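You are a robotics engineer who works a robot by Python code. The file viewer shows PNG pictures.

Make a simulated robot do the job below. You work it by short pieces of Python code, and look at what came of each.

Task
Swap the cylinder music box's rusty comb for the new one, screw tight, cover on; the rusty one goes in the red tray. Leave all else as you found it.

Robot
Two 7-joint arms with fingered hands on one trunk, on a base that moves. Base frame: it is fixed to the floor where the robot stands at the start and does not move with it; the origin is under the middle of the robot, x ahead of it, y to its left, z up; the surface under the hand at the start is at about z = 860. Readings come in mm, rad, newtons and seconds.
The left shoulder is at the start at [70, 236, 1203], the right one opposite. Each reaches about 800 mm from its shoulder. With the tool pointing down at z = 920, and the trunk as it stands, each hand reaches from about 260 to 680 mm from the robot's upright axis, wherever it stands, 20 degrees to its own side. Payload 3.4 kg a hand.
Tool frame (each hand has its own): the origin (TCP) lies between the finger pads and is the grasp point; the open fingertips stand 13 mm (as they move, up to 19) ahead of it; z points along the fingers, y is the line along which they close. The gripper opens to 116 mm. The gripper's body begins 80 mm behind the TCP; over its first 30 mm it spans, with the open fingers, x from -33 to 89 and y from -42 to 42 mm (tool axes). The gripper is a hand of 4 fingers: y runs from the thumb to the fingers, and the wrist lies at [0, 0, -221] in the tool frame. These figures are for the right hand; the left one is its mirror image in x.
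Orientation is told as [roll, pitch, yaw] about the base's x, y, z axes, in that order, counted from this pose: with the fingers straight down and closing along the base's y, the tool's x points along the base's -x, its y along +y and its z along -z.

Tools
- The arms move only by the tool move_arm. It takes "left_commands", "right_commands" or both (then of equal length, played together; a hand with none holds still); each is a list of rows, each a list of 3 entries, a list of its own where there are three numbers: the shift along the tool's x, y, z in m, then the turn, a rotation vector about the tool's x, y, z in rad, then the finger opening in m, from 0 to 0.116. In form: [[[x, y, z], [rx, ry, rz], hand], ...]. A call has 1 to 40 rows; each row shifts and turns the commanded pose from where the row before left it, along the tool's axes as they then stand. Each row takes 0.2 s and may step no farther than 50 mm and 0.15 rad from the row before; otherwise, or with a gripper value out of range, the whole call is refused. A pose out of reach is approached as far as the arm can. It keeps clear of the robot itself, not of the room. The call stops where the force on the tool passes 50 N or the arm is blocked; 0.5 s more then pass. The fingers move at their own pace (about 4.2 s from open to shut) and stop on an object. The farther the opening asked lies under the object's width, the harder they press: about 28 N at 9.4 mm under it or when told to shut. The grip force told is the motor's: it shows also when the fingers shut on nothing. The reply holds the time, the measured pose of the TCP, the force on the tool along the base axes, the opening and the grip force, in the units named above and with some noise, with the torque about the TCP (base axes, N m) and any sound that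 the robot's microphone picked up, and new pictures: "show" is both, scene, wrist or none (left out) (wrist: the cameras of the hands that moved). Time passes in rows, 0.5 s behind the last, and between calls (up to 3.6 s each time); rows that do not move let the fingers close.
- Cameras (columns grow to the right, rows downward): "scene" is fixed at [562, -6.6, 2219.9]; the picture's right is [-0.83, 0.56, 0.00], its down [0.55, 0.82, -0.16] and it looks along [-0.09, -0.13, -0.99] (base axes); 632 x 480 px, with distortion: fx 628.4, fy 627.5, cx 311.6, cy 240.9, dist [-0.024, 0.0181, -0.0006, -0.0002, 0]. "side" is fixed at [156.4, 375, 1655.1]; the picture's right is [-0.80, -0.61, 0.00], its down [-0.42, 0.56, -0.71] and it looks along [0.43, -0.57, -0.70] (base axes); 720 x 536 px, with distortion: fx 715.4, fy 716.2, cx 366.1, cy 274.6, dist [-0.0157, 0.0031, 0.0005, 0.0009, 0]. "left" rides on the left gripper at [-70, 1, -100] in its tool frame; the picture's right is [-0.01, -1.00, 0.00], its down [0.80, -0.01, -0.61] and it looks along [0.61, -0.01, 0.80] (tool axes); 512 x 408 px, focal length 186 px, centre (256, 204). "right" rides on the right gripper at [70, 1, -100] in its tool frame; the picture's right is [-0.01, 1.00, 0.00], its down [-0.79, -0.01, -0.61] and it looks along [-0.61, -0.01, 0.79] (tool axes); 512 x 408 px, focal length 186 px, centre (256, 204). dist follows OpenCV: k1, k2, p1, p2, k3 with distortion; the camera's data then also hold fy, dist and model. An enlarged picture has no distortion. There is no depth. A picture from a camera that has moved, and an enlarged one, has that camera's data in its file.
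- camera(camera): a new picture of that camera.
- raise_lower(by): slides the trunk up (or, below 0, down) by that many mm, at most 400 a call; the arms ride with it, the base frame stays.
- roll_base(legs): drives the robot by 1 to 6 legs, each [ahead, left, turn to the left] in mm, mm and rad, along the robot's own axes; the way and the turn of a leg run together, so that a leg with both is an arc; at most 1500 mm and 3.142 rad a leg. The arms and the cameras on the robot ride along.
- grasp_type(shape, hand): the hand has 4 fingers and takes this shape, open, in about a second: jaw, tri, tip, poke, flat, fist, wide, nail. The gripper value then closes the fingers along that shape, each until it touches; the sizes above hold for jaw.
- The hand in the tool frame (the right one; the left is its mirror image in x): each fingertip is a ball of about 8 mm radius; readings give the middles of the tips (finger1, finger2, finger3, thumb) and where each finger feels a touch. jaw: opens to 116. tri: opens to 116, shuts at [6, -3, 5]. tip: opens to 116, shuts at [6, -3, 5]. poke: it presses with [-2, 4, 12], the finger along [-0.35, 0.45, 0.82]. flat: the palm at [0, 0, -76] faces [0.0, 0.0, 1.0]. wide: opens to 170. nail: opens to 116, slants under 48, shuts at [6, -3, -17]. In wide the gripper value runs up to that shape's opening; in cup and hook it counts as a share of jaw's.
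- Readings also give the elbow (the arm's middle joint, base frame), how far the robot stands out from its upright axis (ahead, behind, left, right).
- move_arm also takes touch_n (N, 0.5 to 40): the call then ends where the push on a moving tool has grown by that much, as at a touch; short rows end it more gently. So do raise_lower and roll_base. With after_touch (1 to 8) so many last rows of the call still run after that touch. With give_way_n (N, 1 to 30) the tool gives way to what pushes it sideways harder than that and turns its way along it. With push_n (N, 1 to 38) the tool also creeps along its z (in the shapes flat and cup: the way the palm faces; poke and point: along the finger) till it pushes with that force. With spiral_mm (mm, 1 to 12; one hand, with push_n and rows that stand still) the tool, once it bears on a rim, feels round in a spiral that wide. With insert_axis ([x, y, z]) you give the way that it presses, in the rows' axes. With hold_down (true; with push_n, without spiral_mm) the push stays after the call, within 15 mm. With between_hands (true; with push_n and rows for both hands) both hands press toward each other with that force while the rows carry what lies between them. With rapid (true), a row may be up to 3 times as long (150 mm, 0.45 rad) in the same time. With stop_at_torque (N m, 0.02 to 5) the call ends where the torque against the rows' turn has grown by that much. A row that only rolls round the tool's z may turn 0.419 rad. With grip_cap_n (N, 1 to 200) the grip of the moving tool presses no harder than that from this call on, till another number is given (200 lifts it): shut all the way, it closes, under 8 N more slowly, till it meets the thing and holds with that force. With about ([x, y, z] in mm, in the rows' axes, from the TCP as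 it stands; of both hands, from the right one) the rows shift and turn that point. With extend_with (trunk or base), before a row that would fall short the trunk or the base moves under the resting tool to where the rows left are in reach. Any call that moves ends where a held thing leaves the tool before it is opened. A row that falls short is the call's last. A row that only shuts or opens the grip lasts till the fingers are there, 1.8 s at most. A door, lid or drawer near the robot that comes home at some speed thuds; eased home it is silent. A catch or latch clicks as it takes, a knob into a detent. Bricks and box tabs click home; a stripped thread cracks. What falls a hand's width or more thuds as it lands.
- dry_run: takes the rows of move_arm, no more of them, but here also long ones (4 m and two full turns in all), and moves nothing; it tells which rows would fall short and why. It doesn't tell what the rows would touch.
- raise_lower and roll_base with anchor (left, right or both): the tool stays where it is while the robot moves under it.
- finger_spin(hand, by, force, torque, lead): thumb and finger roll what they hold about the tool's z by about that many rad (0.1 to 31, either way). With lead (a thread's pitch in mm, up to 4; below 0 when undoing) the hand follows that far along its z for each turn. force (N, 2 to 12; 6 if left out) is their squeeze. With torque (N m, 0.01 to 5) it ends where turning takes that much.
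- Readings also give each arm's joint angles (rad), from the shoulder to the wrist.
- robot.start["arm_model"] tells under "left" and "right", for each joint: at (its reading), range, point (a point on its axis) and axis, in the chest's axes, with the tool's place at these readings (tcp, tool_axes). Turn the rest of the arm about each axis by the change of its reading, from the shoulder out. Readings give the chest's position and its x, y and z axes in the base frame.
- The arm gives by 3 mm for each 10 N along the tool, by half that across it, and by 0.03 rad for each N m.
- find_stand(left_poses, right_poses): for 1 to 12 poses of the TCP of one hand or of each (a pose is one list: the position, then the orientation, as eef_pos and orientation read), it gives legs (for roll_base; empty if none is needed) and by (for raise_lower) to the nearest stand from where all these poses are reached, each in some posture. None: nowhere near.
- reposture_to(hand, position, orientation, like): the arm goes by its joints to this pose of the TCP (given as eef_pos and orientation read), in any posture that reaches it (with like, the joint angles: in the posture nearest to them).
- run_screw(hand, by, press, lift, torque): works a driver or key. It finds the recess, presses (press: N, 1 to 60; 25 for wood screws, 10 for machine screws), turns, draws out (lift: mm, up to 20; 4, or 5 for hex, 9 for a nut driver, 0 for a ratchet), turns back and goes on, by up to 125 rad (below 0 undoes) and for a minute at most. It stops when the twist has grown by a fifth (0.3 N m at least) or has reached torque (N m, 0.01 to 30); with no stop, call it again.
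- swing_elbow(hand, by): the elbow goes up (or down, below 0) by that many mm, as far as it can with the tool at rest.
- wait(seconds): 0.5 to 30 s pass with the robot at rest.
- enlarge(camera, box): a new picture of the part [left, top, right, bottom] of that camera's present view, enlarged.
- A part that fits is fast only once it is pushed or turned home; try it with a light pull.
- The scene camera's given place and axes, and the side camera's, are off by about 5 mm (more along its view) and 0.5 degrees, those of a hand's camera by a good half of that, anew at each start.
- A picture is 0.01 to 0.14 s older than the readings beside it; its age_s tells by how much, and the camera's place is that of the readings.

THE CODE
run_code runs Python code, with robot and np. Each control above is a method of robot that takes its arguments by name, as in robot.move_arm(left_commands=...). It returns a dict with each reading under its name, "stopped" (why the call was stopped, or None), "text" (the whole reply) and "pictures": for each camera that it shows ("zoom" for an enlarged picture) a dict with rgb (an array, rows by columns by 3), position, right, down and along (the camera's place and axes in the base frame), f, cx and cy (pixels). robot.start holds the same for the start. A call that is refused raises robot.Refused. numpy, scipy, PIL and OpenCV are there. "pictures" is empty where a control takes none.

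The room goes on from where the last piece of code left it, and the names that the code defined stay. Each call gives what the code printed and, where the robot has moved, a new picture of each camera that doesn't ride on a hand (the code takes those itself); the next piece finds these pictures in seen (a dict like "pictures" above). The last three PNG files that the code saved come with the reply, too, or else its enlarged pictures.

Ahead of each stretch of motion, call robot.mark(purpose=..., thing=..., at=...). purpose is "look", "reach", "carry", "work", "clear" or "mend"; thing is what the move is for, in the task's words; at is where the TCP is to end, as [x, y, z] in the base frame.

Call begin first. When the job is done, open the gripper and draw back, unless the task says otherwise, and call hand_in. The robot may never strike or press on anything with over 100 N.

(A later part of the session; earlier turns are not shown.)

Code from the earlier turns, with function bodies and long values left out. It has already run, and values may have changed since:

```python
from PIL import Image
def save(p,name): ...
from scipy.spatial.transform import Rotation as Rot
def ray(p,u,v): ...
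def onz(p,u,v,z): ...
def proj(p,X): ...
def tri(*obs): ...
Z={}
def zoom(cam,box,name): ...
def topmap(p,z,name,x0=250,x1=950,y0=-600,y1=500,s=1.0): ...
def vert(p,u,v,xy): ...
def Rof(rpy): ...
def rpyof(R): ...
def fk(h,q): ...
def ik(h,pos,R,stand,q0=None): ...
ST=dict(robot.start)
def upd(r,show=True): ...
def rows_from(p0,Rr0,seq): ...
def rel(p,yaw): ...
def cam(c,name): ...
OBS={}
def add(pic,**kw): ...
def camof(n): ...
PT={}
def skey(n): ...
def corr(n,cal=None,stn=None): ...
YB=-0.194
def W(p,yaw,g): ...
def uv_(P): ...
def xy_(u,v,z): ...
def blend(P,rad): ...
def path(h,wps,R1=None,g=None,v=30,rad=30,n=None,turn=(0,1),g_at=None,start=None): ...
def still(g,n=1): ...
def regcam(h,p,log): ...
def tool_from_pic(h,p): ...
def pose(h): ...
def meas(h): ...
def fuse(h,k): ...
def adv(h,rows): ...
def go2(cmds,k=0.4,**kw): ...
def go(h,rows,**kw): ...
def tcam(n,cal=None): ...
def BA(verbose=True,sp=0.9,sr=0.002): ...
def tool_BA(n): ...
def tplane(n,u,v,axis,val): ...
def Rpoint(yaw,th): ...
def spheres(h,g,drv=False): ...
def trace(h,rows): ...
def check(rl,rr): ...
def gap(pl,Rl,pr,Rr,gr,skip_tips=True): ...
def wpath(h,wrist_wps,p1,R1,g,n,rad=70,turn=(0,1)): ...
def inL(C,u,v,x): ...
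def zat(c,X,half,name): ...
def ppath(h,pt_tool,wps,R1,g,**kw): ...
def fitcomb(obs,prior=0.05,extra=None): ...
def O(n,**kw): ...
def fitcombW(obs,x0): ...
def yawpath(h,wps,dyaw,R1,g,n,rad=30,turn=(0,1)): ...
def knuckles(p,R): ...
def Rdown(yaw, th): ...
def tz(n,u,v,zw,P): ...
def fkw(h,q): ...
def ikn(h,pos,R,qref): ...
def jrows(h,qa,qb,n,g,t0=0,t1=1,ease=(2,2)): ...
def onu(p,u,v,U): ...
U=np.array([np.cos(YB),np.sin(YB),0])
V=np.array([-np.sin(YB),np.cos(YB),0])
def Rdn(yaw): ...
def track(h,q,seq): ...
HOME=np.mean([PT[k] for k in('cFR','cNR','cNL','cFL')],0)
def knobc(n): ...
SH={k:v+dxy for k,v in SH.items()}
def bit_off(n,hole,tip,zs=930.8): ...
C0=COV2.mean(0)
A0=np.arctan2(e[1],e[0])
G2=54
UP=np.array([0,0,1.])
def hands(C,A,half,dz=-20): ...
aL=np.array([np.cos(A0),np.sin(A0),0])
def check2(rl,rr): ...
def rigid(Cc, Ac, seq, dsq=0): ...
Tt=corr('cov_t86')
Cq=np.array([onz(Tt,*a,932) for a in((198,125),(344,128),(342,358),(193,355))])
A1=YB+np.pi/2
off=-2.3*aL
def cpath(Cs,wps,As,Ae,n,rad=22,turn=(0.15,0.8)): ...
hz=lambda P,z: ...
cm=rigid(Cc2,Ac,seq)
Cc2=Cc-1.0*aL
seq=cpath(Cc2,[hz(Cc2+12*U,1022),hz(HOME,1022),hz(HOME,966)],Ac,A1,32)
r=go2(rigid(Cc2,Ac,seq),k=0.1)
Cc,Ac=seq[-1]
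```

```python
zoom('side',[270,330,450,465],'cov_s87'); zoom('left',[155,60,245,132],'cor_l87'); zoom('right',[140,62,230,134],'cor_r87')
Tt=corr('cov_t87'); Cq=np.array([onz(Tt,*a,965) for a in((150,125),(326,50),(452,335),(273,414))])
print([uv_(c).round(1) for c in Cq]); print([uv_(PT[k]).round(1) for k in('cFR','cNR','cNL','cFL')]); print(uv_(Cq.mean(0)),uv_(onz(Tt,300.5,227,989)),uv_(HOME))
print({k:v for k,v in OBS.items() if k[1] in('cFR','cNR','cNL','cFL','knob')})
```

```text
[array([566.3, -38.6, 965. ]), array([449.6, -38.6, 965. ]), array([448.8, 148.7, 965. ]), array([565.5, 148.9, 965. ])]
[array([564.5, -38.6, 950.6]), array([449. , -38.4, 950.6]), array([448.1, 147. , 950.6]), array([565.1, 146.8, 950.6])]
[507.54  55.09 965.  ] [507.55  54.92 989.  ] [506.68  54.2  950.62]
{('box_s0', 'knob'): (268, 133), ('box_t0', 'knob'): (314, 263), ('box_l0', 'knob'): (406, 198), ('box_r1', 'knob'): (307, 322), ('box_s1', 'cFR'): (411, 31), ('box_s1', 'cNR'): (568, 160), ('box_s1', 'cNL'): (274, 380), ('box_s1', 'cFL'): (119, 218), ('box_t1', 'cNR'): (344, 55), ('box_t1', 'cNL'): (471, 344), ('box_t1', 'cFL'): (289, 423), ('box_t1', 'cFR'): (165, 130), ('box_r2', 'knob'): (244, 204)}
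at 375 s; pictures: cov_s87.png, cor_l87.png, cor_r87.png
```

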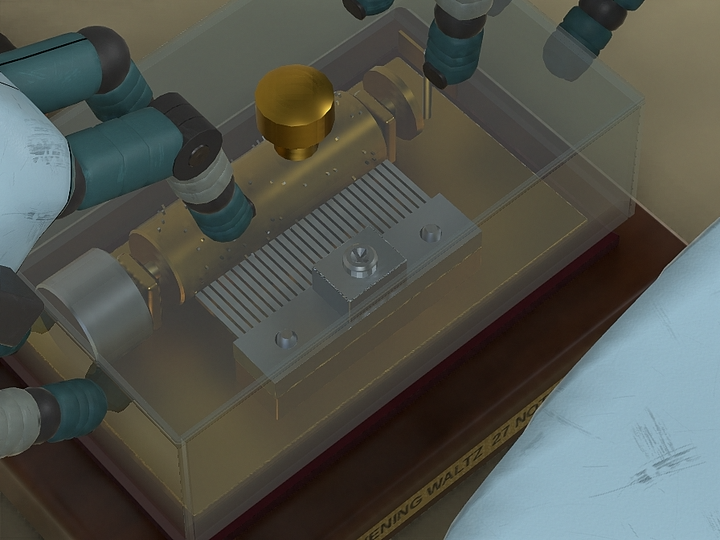

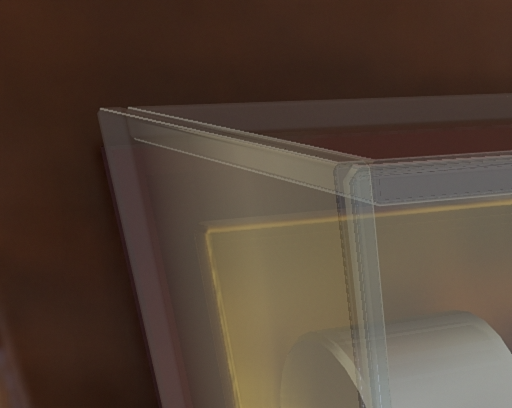

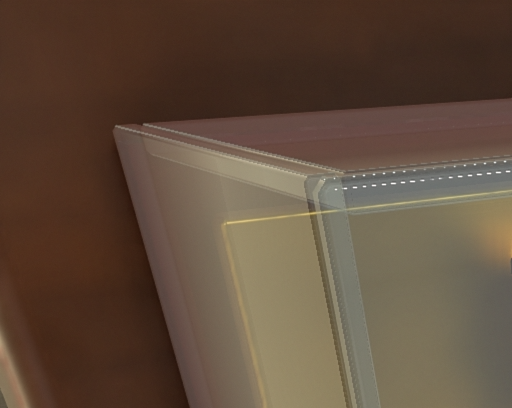

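```python
S=corr('cov_s87')
for nm,a,b in(('NL',(183,440),(452,335)),('NR',(643,99),(326,50)),('knob',(295,94),(300.5,227))):
    X,e=tri((S,*a),(Tt,*b)); print(nm,uv_(X),e)
L=corr('cor_l87'); Rr_=corr('cor_r87')
for zb in(903,905,907):
    print(zb,'FL corner - brass',uv_(onz(L,98,108,zb))-uv_(onz(L,207,230,900.6)),'NR corner - brass',uv_(onz(Rr_,113,127,zb))-uv_(onz(Rr_,224,224,900.6)))
```

```text
NL [448.45 147.87 966.77] [0.91, 0.91]
NR [449.9  -38.26 965.01] [0.49, 0.49]
knob [507.58  54.94 989.9 ] [0.01, 0.01]
903 FL corner - brass [12.91 10.56  2.4 ] NR corner - brass [-11.   -10.46   2.4 ]
905 FL corner - brass [13.03 11.13  4.4 ] NR corner - brass [-11.14 -10.9    4.4 ]
907 FL corner - brass [13.15 11.69  6.4 ] NR corner - brass [-11.28 -11.34   6.4 ]
at 375 s; pictures: none, as the robot has not moved
```

```python
d=-0.9*U-0.5*V
seq=[(Cc+d*min(1,z/4)-UP*z,Ac) for z in(1.5,4,7,9.5,11.5,13.2,14.8,16.2,17.5)]
r=go2(rigid(Cc,Ac,seq),k=0.1,touch_n=4)
print('squeeze',np.dot(r['left_ft_force'],V),np.dot(r['right_ft_force'],V),r.get('heard'))
zoom('side',[270,335,460,477],'cov_s88'); zoom('left',[155,60,245,132],'cor_l88'); zoom('right',[140,62,230,134],'cor_r88')
S=corr('cov_s88'); print({k:proj(S,PT[k]).round(1) for k in('cNL','cNR','knob')})
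```

```text
t 377.5 stopped: stopped in row 9 (right hand): the force on the tool changed by as much as was asked; the commanded pose now lies on the row's line, as far along as the tool got [] {'stopped in row 9 (right hand)': "the force on the tool changed by as much as was asked; the commanded pose now lies on the row's line, as far along as the tool got", 'right_touch': [None, None, [-19.1, -29.0, 8.2], [19.3, -28.6, 7.8]], "right joints allow a turn about the tool's z of": [3.84, -2.094], "left joints allow a turn about the tool's z of": [2.618, -3.316], 'left_touch': [[-18.8, 27.7, 7.8], [18.5, 28.6, 9.1], None, None]}
  left [521.1, 29.6, 954.2] [-0.626, 0.003, -0.19] F [1.4, 8.3, -0.6] T [0.17, -0.05, 0.0] w 53.1 g 0.0
  right [493.3, -116.1, 958.1] [0.62, -0.001, -0.197] F [-0.8, -7.8, -1.0] T [-0.18, 0.0, 0.04] w 48.1 g 4.8
  est left [521.1   30.02 954.63] [-626.6    2.4 -190.7] resid [0.29 4.25 1.79] [13.8 -1.8  2.2]
  tips [[-18.6, 33.1, 5.2], [19.1, 33.2, 5.5], [19.8, -35.1, 4.0], [-19.1, -35.0, 4.5]]
  est right [ 493.09 -116.67  957.57] [ 620.7   -2.1 -197.6] resid [-0.95 -4.43  3.96] [-23.4   2.   -4.2]
  tips [[18.8, 24.9, 2.9], [-19.6, 25.8, 2.3], [-18.9, -34.2, 4.9], [18.6, -34.1, 4.0]]
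squeeze 8.414199394688517 -7.807907687580417 None
{'cNL': array([175.9, 428.1]), 'cNR': array([609.8, 104.6]), 'knob': array([282.9, 103.2])}
at 378 s; pictures: scene, side, cov_s88.png, cor_l88.png, cor_r88.png
```

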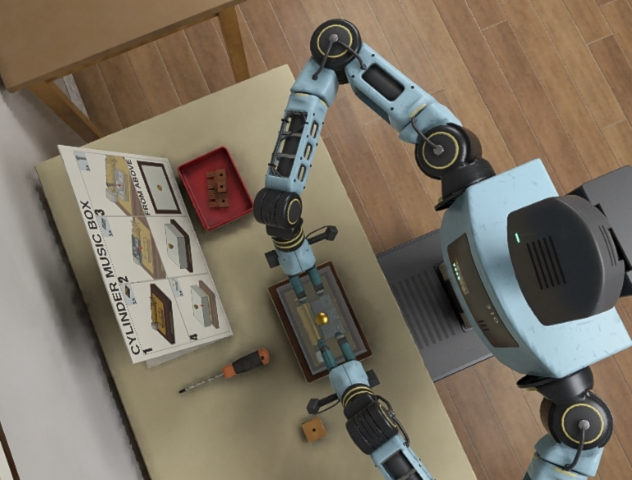

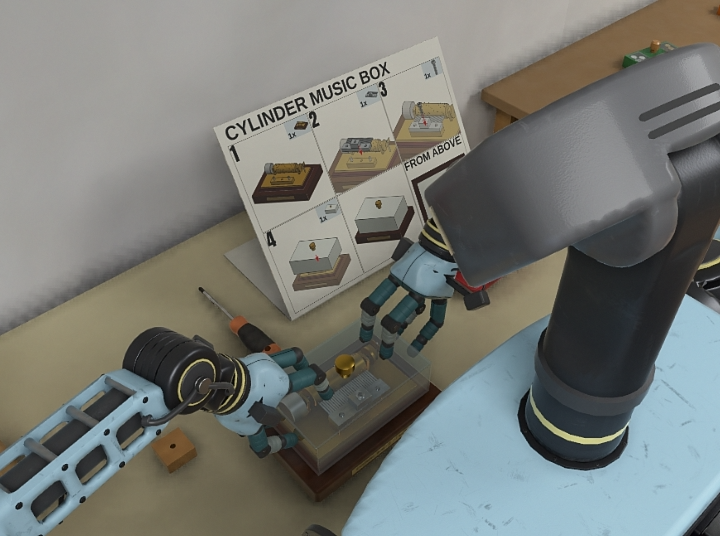

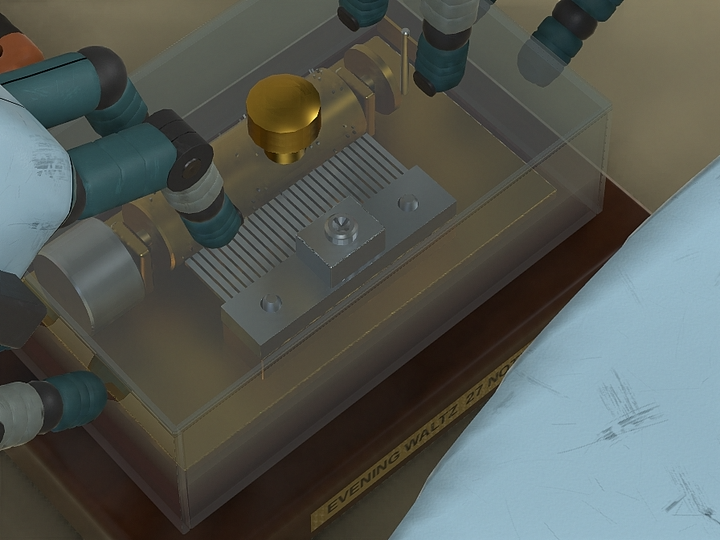

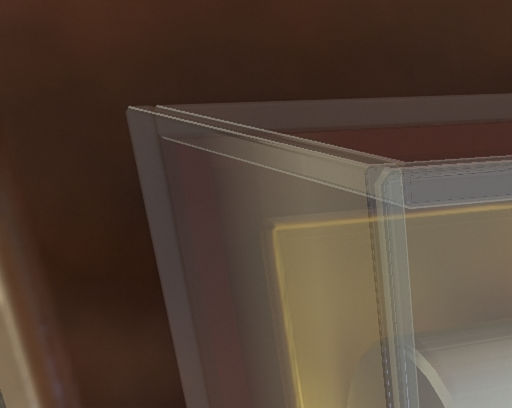

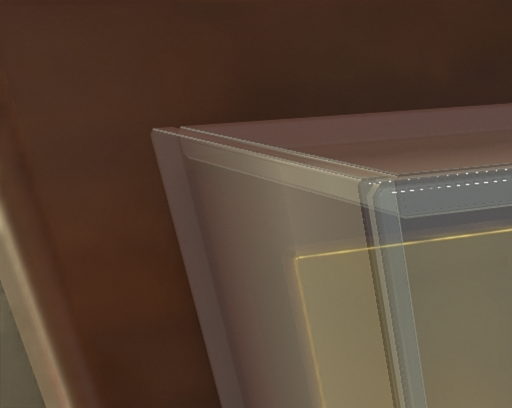

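```python
cm={}
for h,s in(('left',1),('right',-1)):
    p,R=pose(h); prof=[(1.5,0),(4.5,0),(9,0),(15,1),(22,5),(30,14),(39,28),(49,46),(60,65),(71,84),(81,101),(89,114),(94,122),(96,125)]
    cm[h]=rows_from(p,R,[(p+s*V*a+UP*z,R,G2 if z<14 else 110) for a,z in prof])
t=robot.dry_run(left_commands=cm['left'],right_commands=cm['right'])['text']; print(t[:80])
if t.startswith('every'):
    robot.mark(purpose='clear',thing='cover',at=[float(x) for x in pose('left')[0]+V*96+UP*125])
    r=go2(cm,k=0.8); print(r.get('heard'))
    zoom('scene',[250,250,400,395],'cov_t89'); zoom('side',[235,310,465,500],'cov_s89'); cam('right','a_r89')
    S=corr('cov_s89'); Tt=corr('cov_t89'); print({k:(proj(S,PT[k]).round(1),proj(Tt,PT[k]).round(1)) for k in('cNL','cNR','cFR','cFL','knob')})
```

```text
every row is in reach
left fingertips at the last pose, as now bent (base frame)
t 379.0 stopped: stopped in row 5 (right hand): the held thing left the tool; the commanded pose is now the measured one [] {"right joints allow a turn about the tool's z of": [3.84, -2.094], "left joints allow a turn about the tool's z of": [2.618, -3.316], 'stopped in row 5 (right hand)': 'the held thing left the tool; the commanded pose is now the measured one'}
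  left [525.4, 48.3, 959.3] [-0.637, 0.001, -0.19] F [-0.7, -0.1, -0.1] T [-0.01, 0.0, -0.01] w 53.9 g 0.1
  right [487.1, -133.2, 960.6] [0.629, 0.001, -0.197] F [-0.1, 0.4, 0.9] T [0.0, -0.01, -0.01] w 53.7 g 0.0
  est left [525.19  48.24 958.45] [-637.4    1.5 -191.2] resid [ -14.42  -75.97 -121.18] [-10.8   1.2  -0.5]
  tips [[-19.0, 34.9, 5.0], [19.1, 34.4, 5.2], [19.8, -35.1, 4.0], [-19.1, -35.0, 4.5]]
  est right [ 487.86 -133.62  960.44] [ 629.1    0.3 -197.9] resid [  13.27   77.26 -122.12] [ 8.7  0.7 -0.3]
  tips [[19.0, 34.1, 3.8], [-19.7, 35.2, 3.7], [-19.1, -34.4, 5.2], [17.8, -34.7, 4.0]]
None
{'cNL': (array([264.7, 391.2]), array([449.6, 332. ])), 'cNR': (array([590.1, 148.6]), array([326.3,  53.3])), 'cFR': (array([417. ,   5.1]), array([154. , 126.4])), 'cFL': (array([ 95.2, 213.8]), array([272. , 409.6])), 'knob': (array([345. , 147.6]), array([300.7, 227.2]))}
at 379 s; pictures: scene, side, cov_t89.png, cov_s89.png, a_r89.png
```

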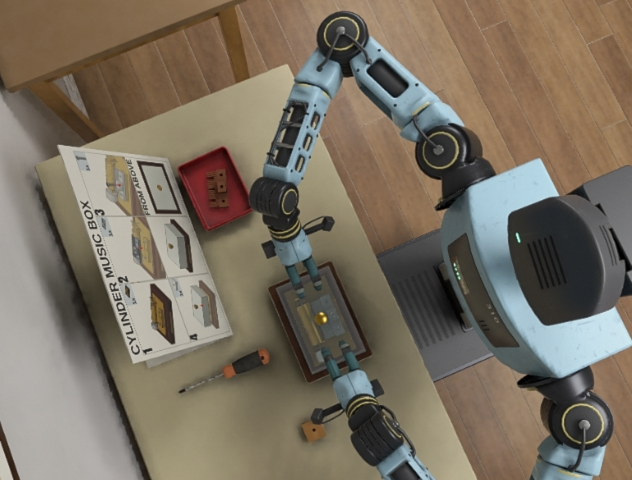

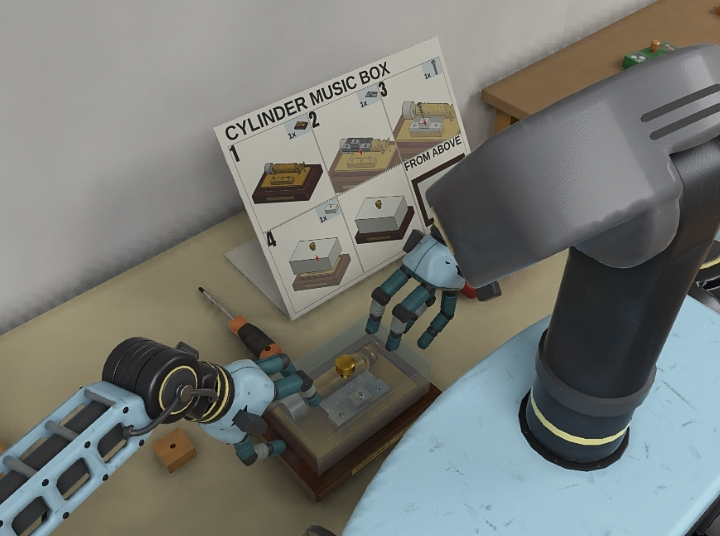

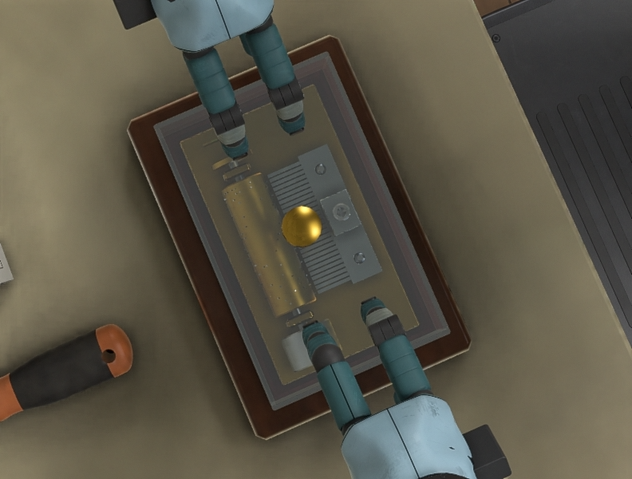

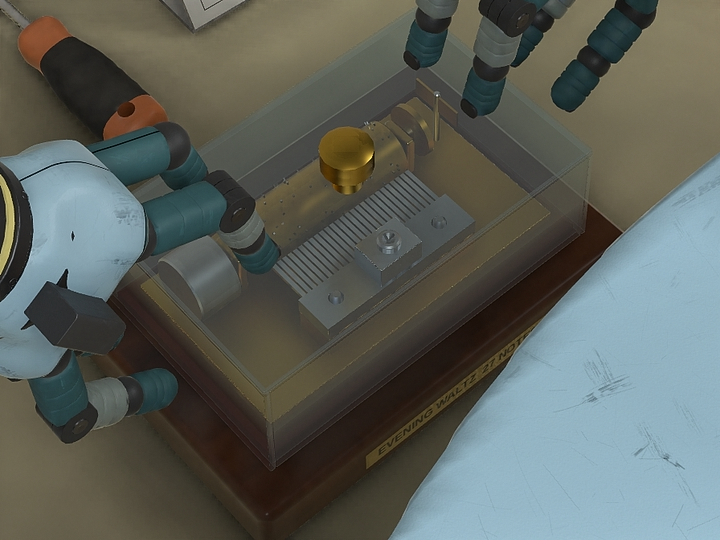

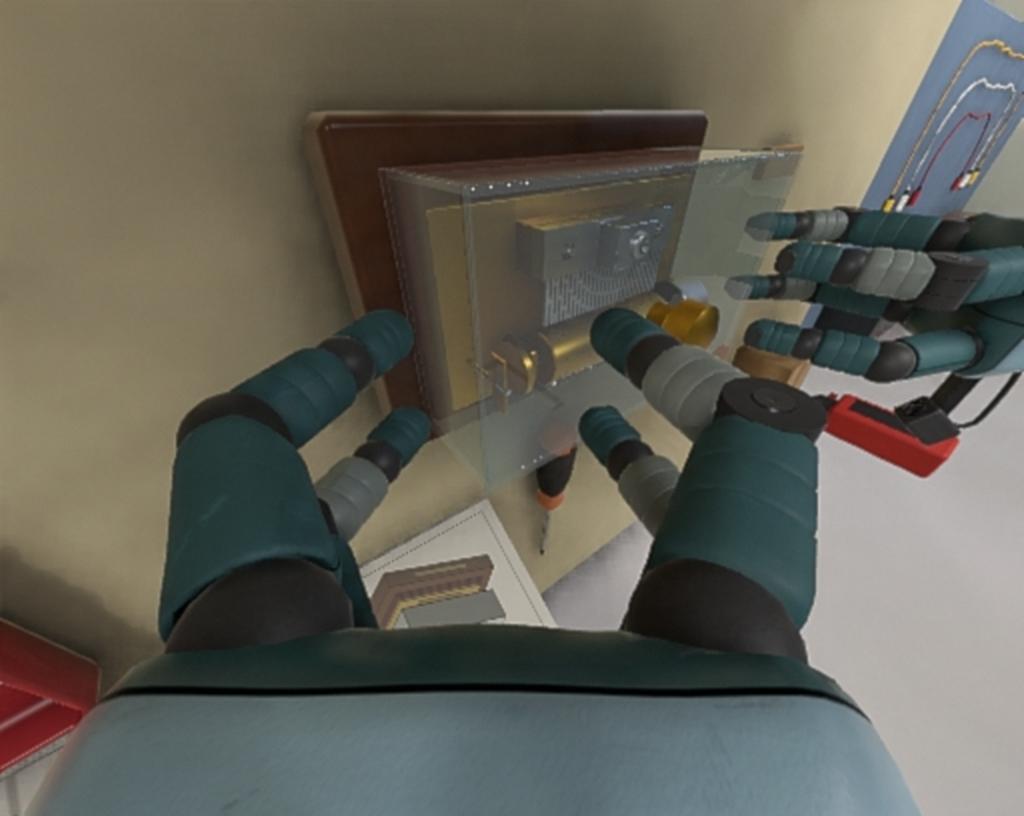

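```python
cm={}
for h,s in(('left',1),('right',-1)):
    p,R=pose(h); cm[h]=path(h,[p+s*V*85+UP*125],g=110,n=10,g_at=lambda d:G2 if d<10 else 110)
r=go2(cm,k=0.8); print(r.get('heard'))
cam('left','a_l90'); cam('right','a_r90')
zoom('scene',[250,250,400,395],'cov_t90'); zoom('side',[235,310,465,500],'cov_s90')
a=robot.start['pictures']['scene']['rgb']; b=robot.camera(camera='scene')['pictures']['scene']['rgb']
Image.fromarray(np.hstack([a[120:480,40:440],b[120:480,40:440]])).resize((1600,720),Image.LANCZOS).save('cmp.png')
```

```text
t 382.1 stopped: None [] {"left joints allow a turn about the tool's z of": [2.443, -3.665], "right joints allow a turn about the tool's z of": [4.014, -1.92]}
  left [541.3, 131.4, 1082.6] [-0.634, 0.002, -0.193] F [-0.8, 0.0, 0.4] T [0.02, -0.02, 0.03] w 109.0 g 0.1
  right [472.3, -217.5, 1087.0] [0.629, 0.001, -0.197] F [-0.2, -0.3, 0.0] T [0.0, -0.04, 0.03] w 110.7 g 0.1
  est left [ 541.38  130.43 1082.65] [-635.1    2.3 -191.7] resid [-0.26 -1.52 -1.  ] [ 3.   0.4 -0.5]
  tips [[-18.8, 63.0, 4.6], [18.7, 62.7, 4.9], [19.1, -63.2, 4.2], [-19.2, -63.8, 3.9]]
  est right [ 472.41 -217.52 1086.4 ] [ 629.1    0.3 -197.7] resid [ 1.17 -0.62  1.2 ] [0.  0.  0.2]
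  tips [[19.2, 62.7, 5.0], [-19.1, 62.8, 5.8], [-19.1, -63.5, 4.6], [18.2, -62.7, 5.6]]
None
at 382 s; pictures: scene, side, cov_t90.png, cov_s90.png, cmp.png
```

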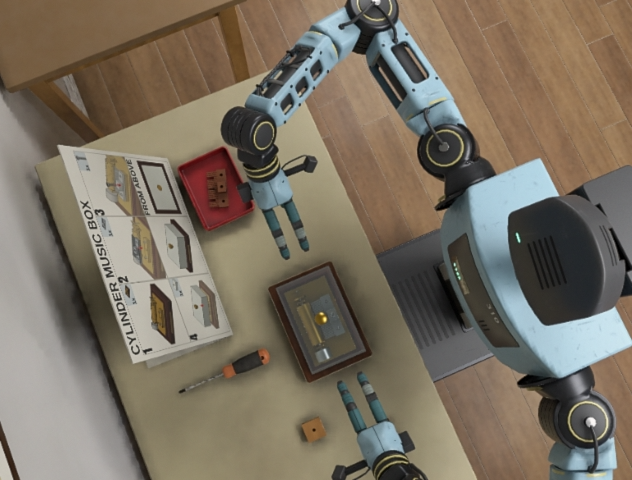

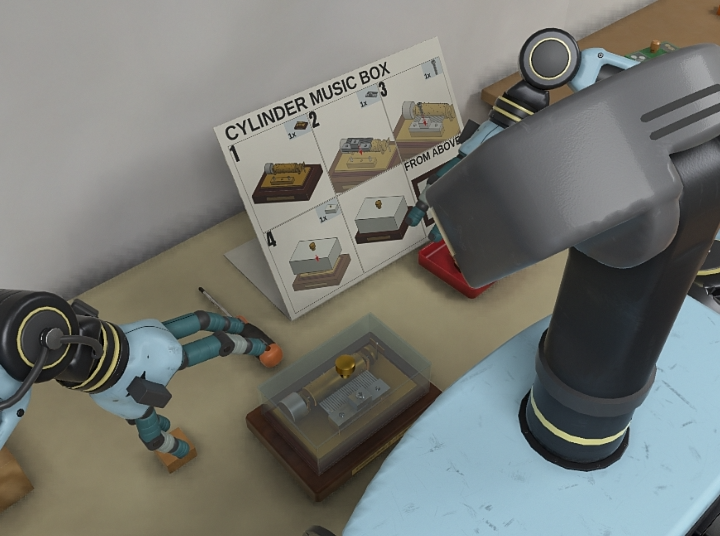

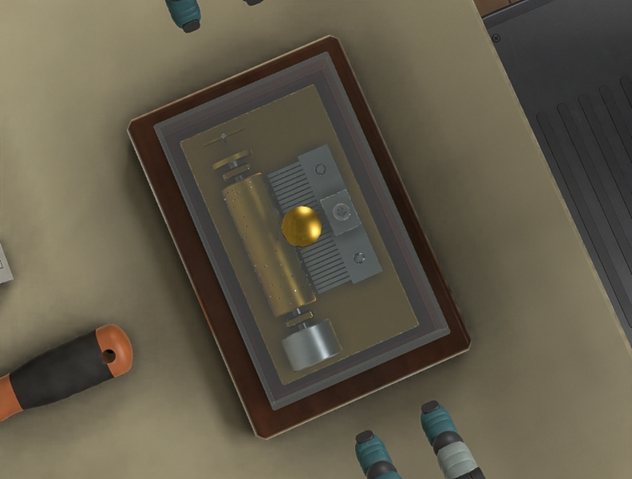

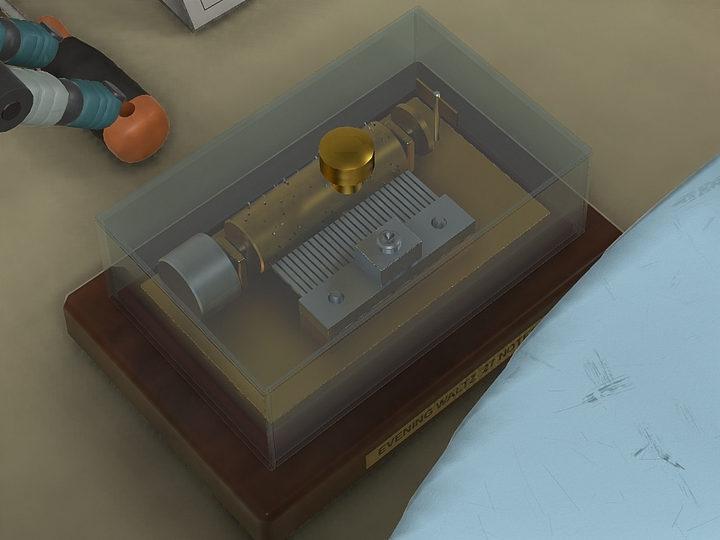

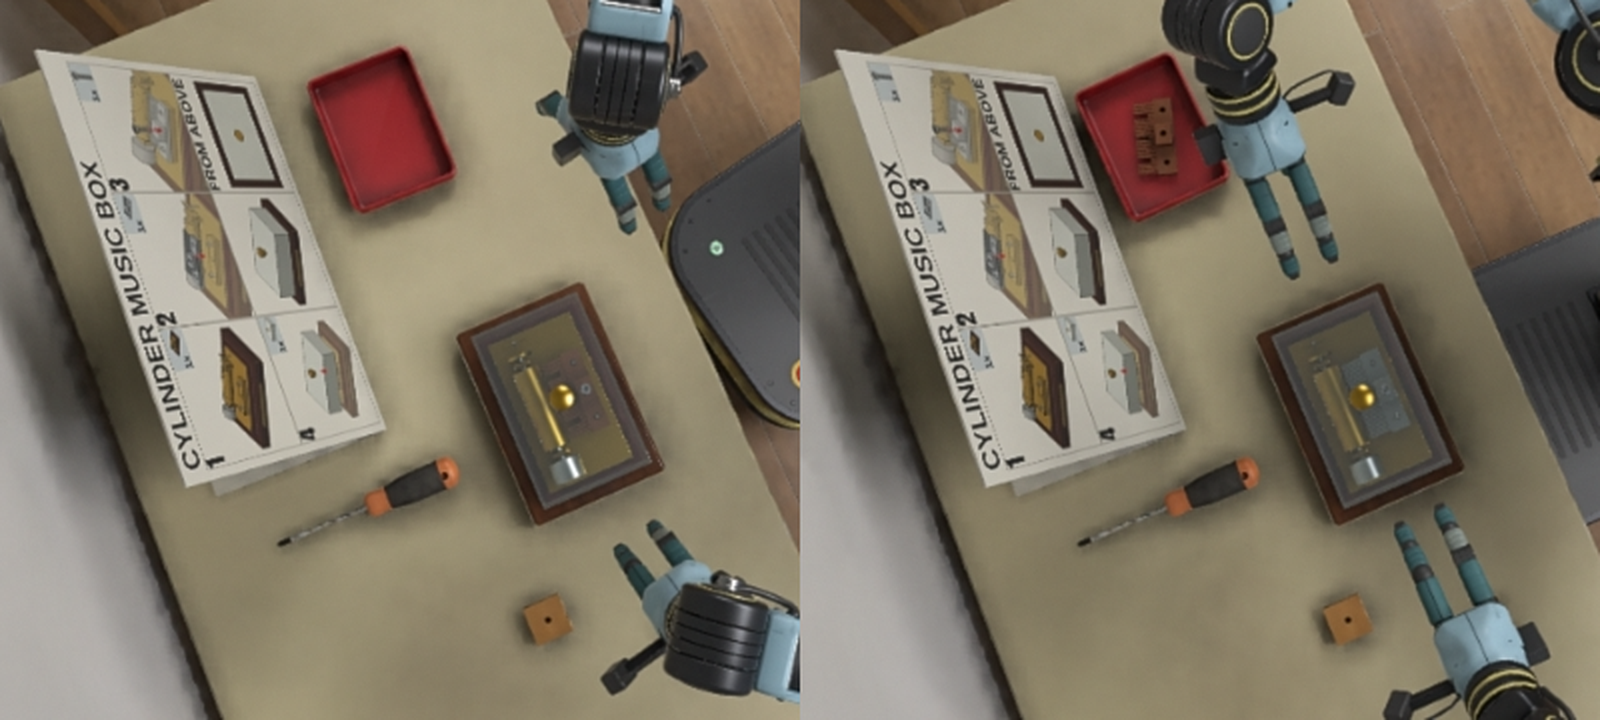

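```python
zat('right',PT['sH']+[0,0,60],70,'st_r90'); save(Z['a_r90'],'c.png')
```

```text
at 382 s; pictures: st_r90.png, c.png
```

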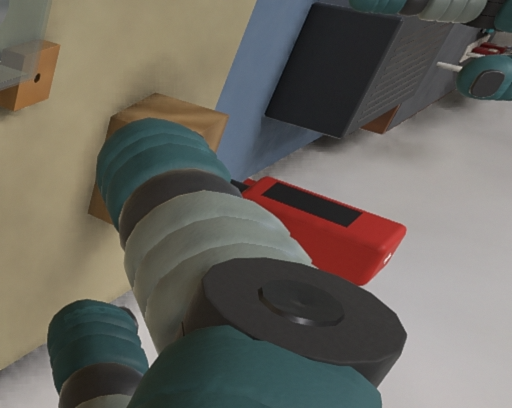

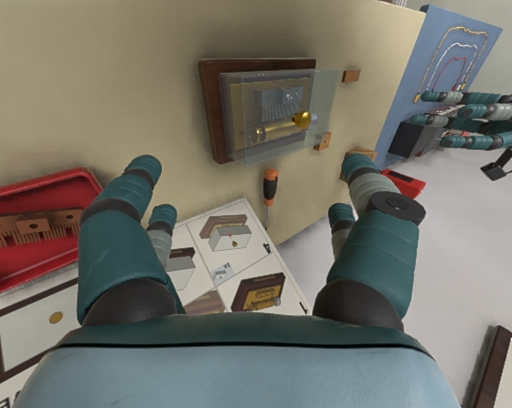

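```python
P=corr('st_r90'); q=proj(P,PT['dTop']); print(q, 'seen (388,260); mm off ~', np.linalg.norm(q-[388,260])*((PT['dTop']-P['position'])@P['along'])/P['f'])
```

```text
[391.4 254.6] seen (388,260); mm off ~ 4.884267611637592
at 382 s; pictures: none, as the robot has not moved
```

Request:
hand_in()

```text
Handed in.
```

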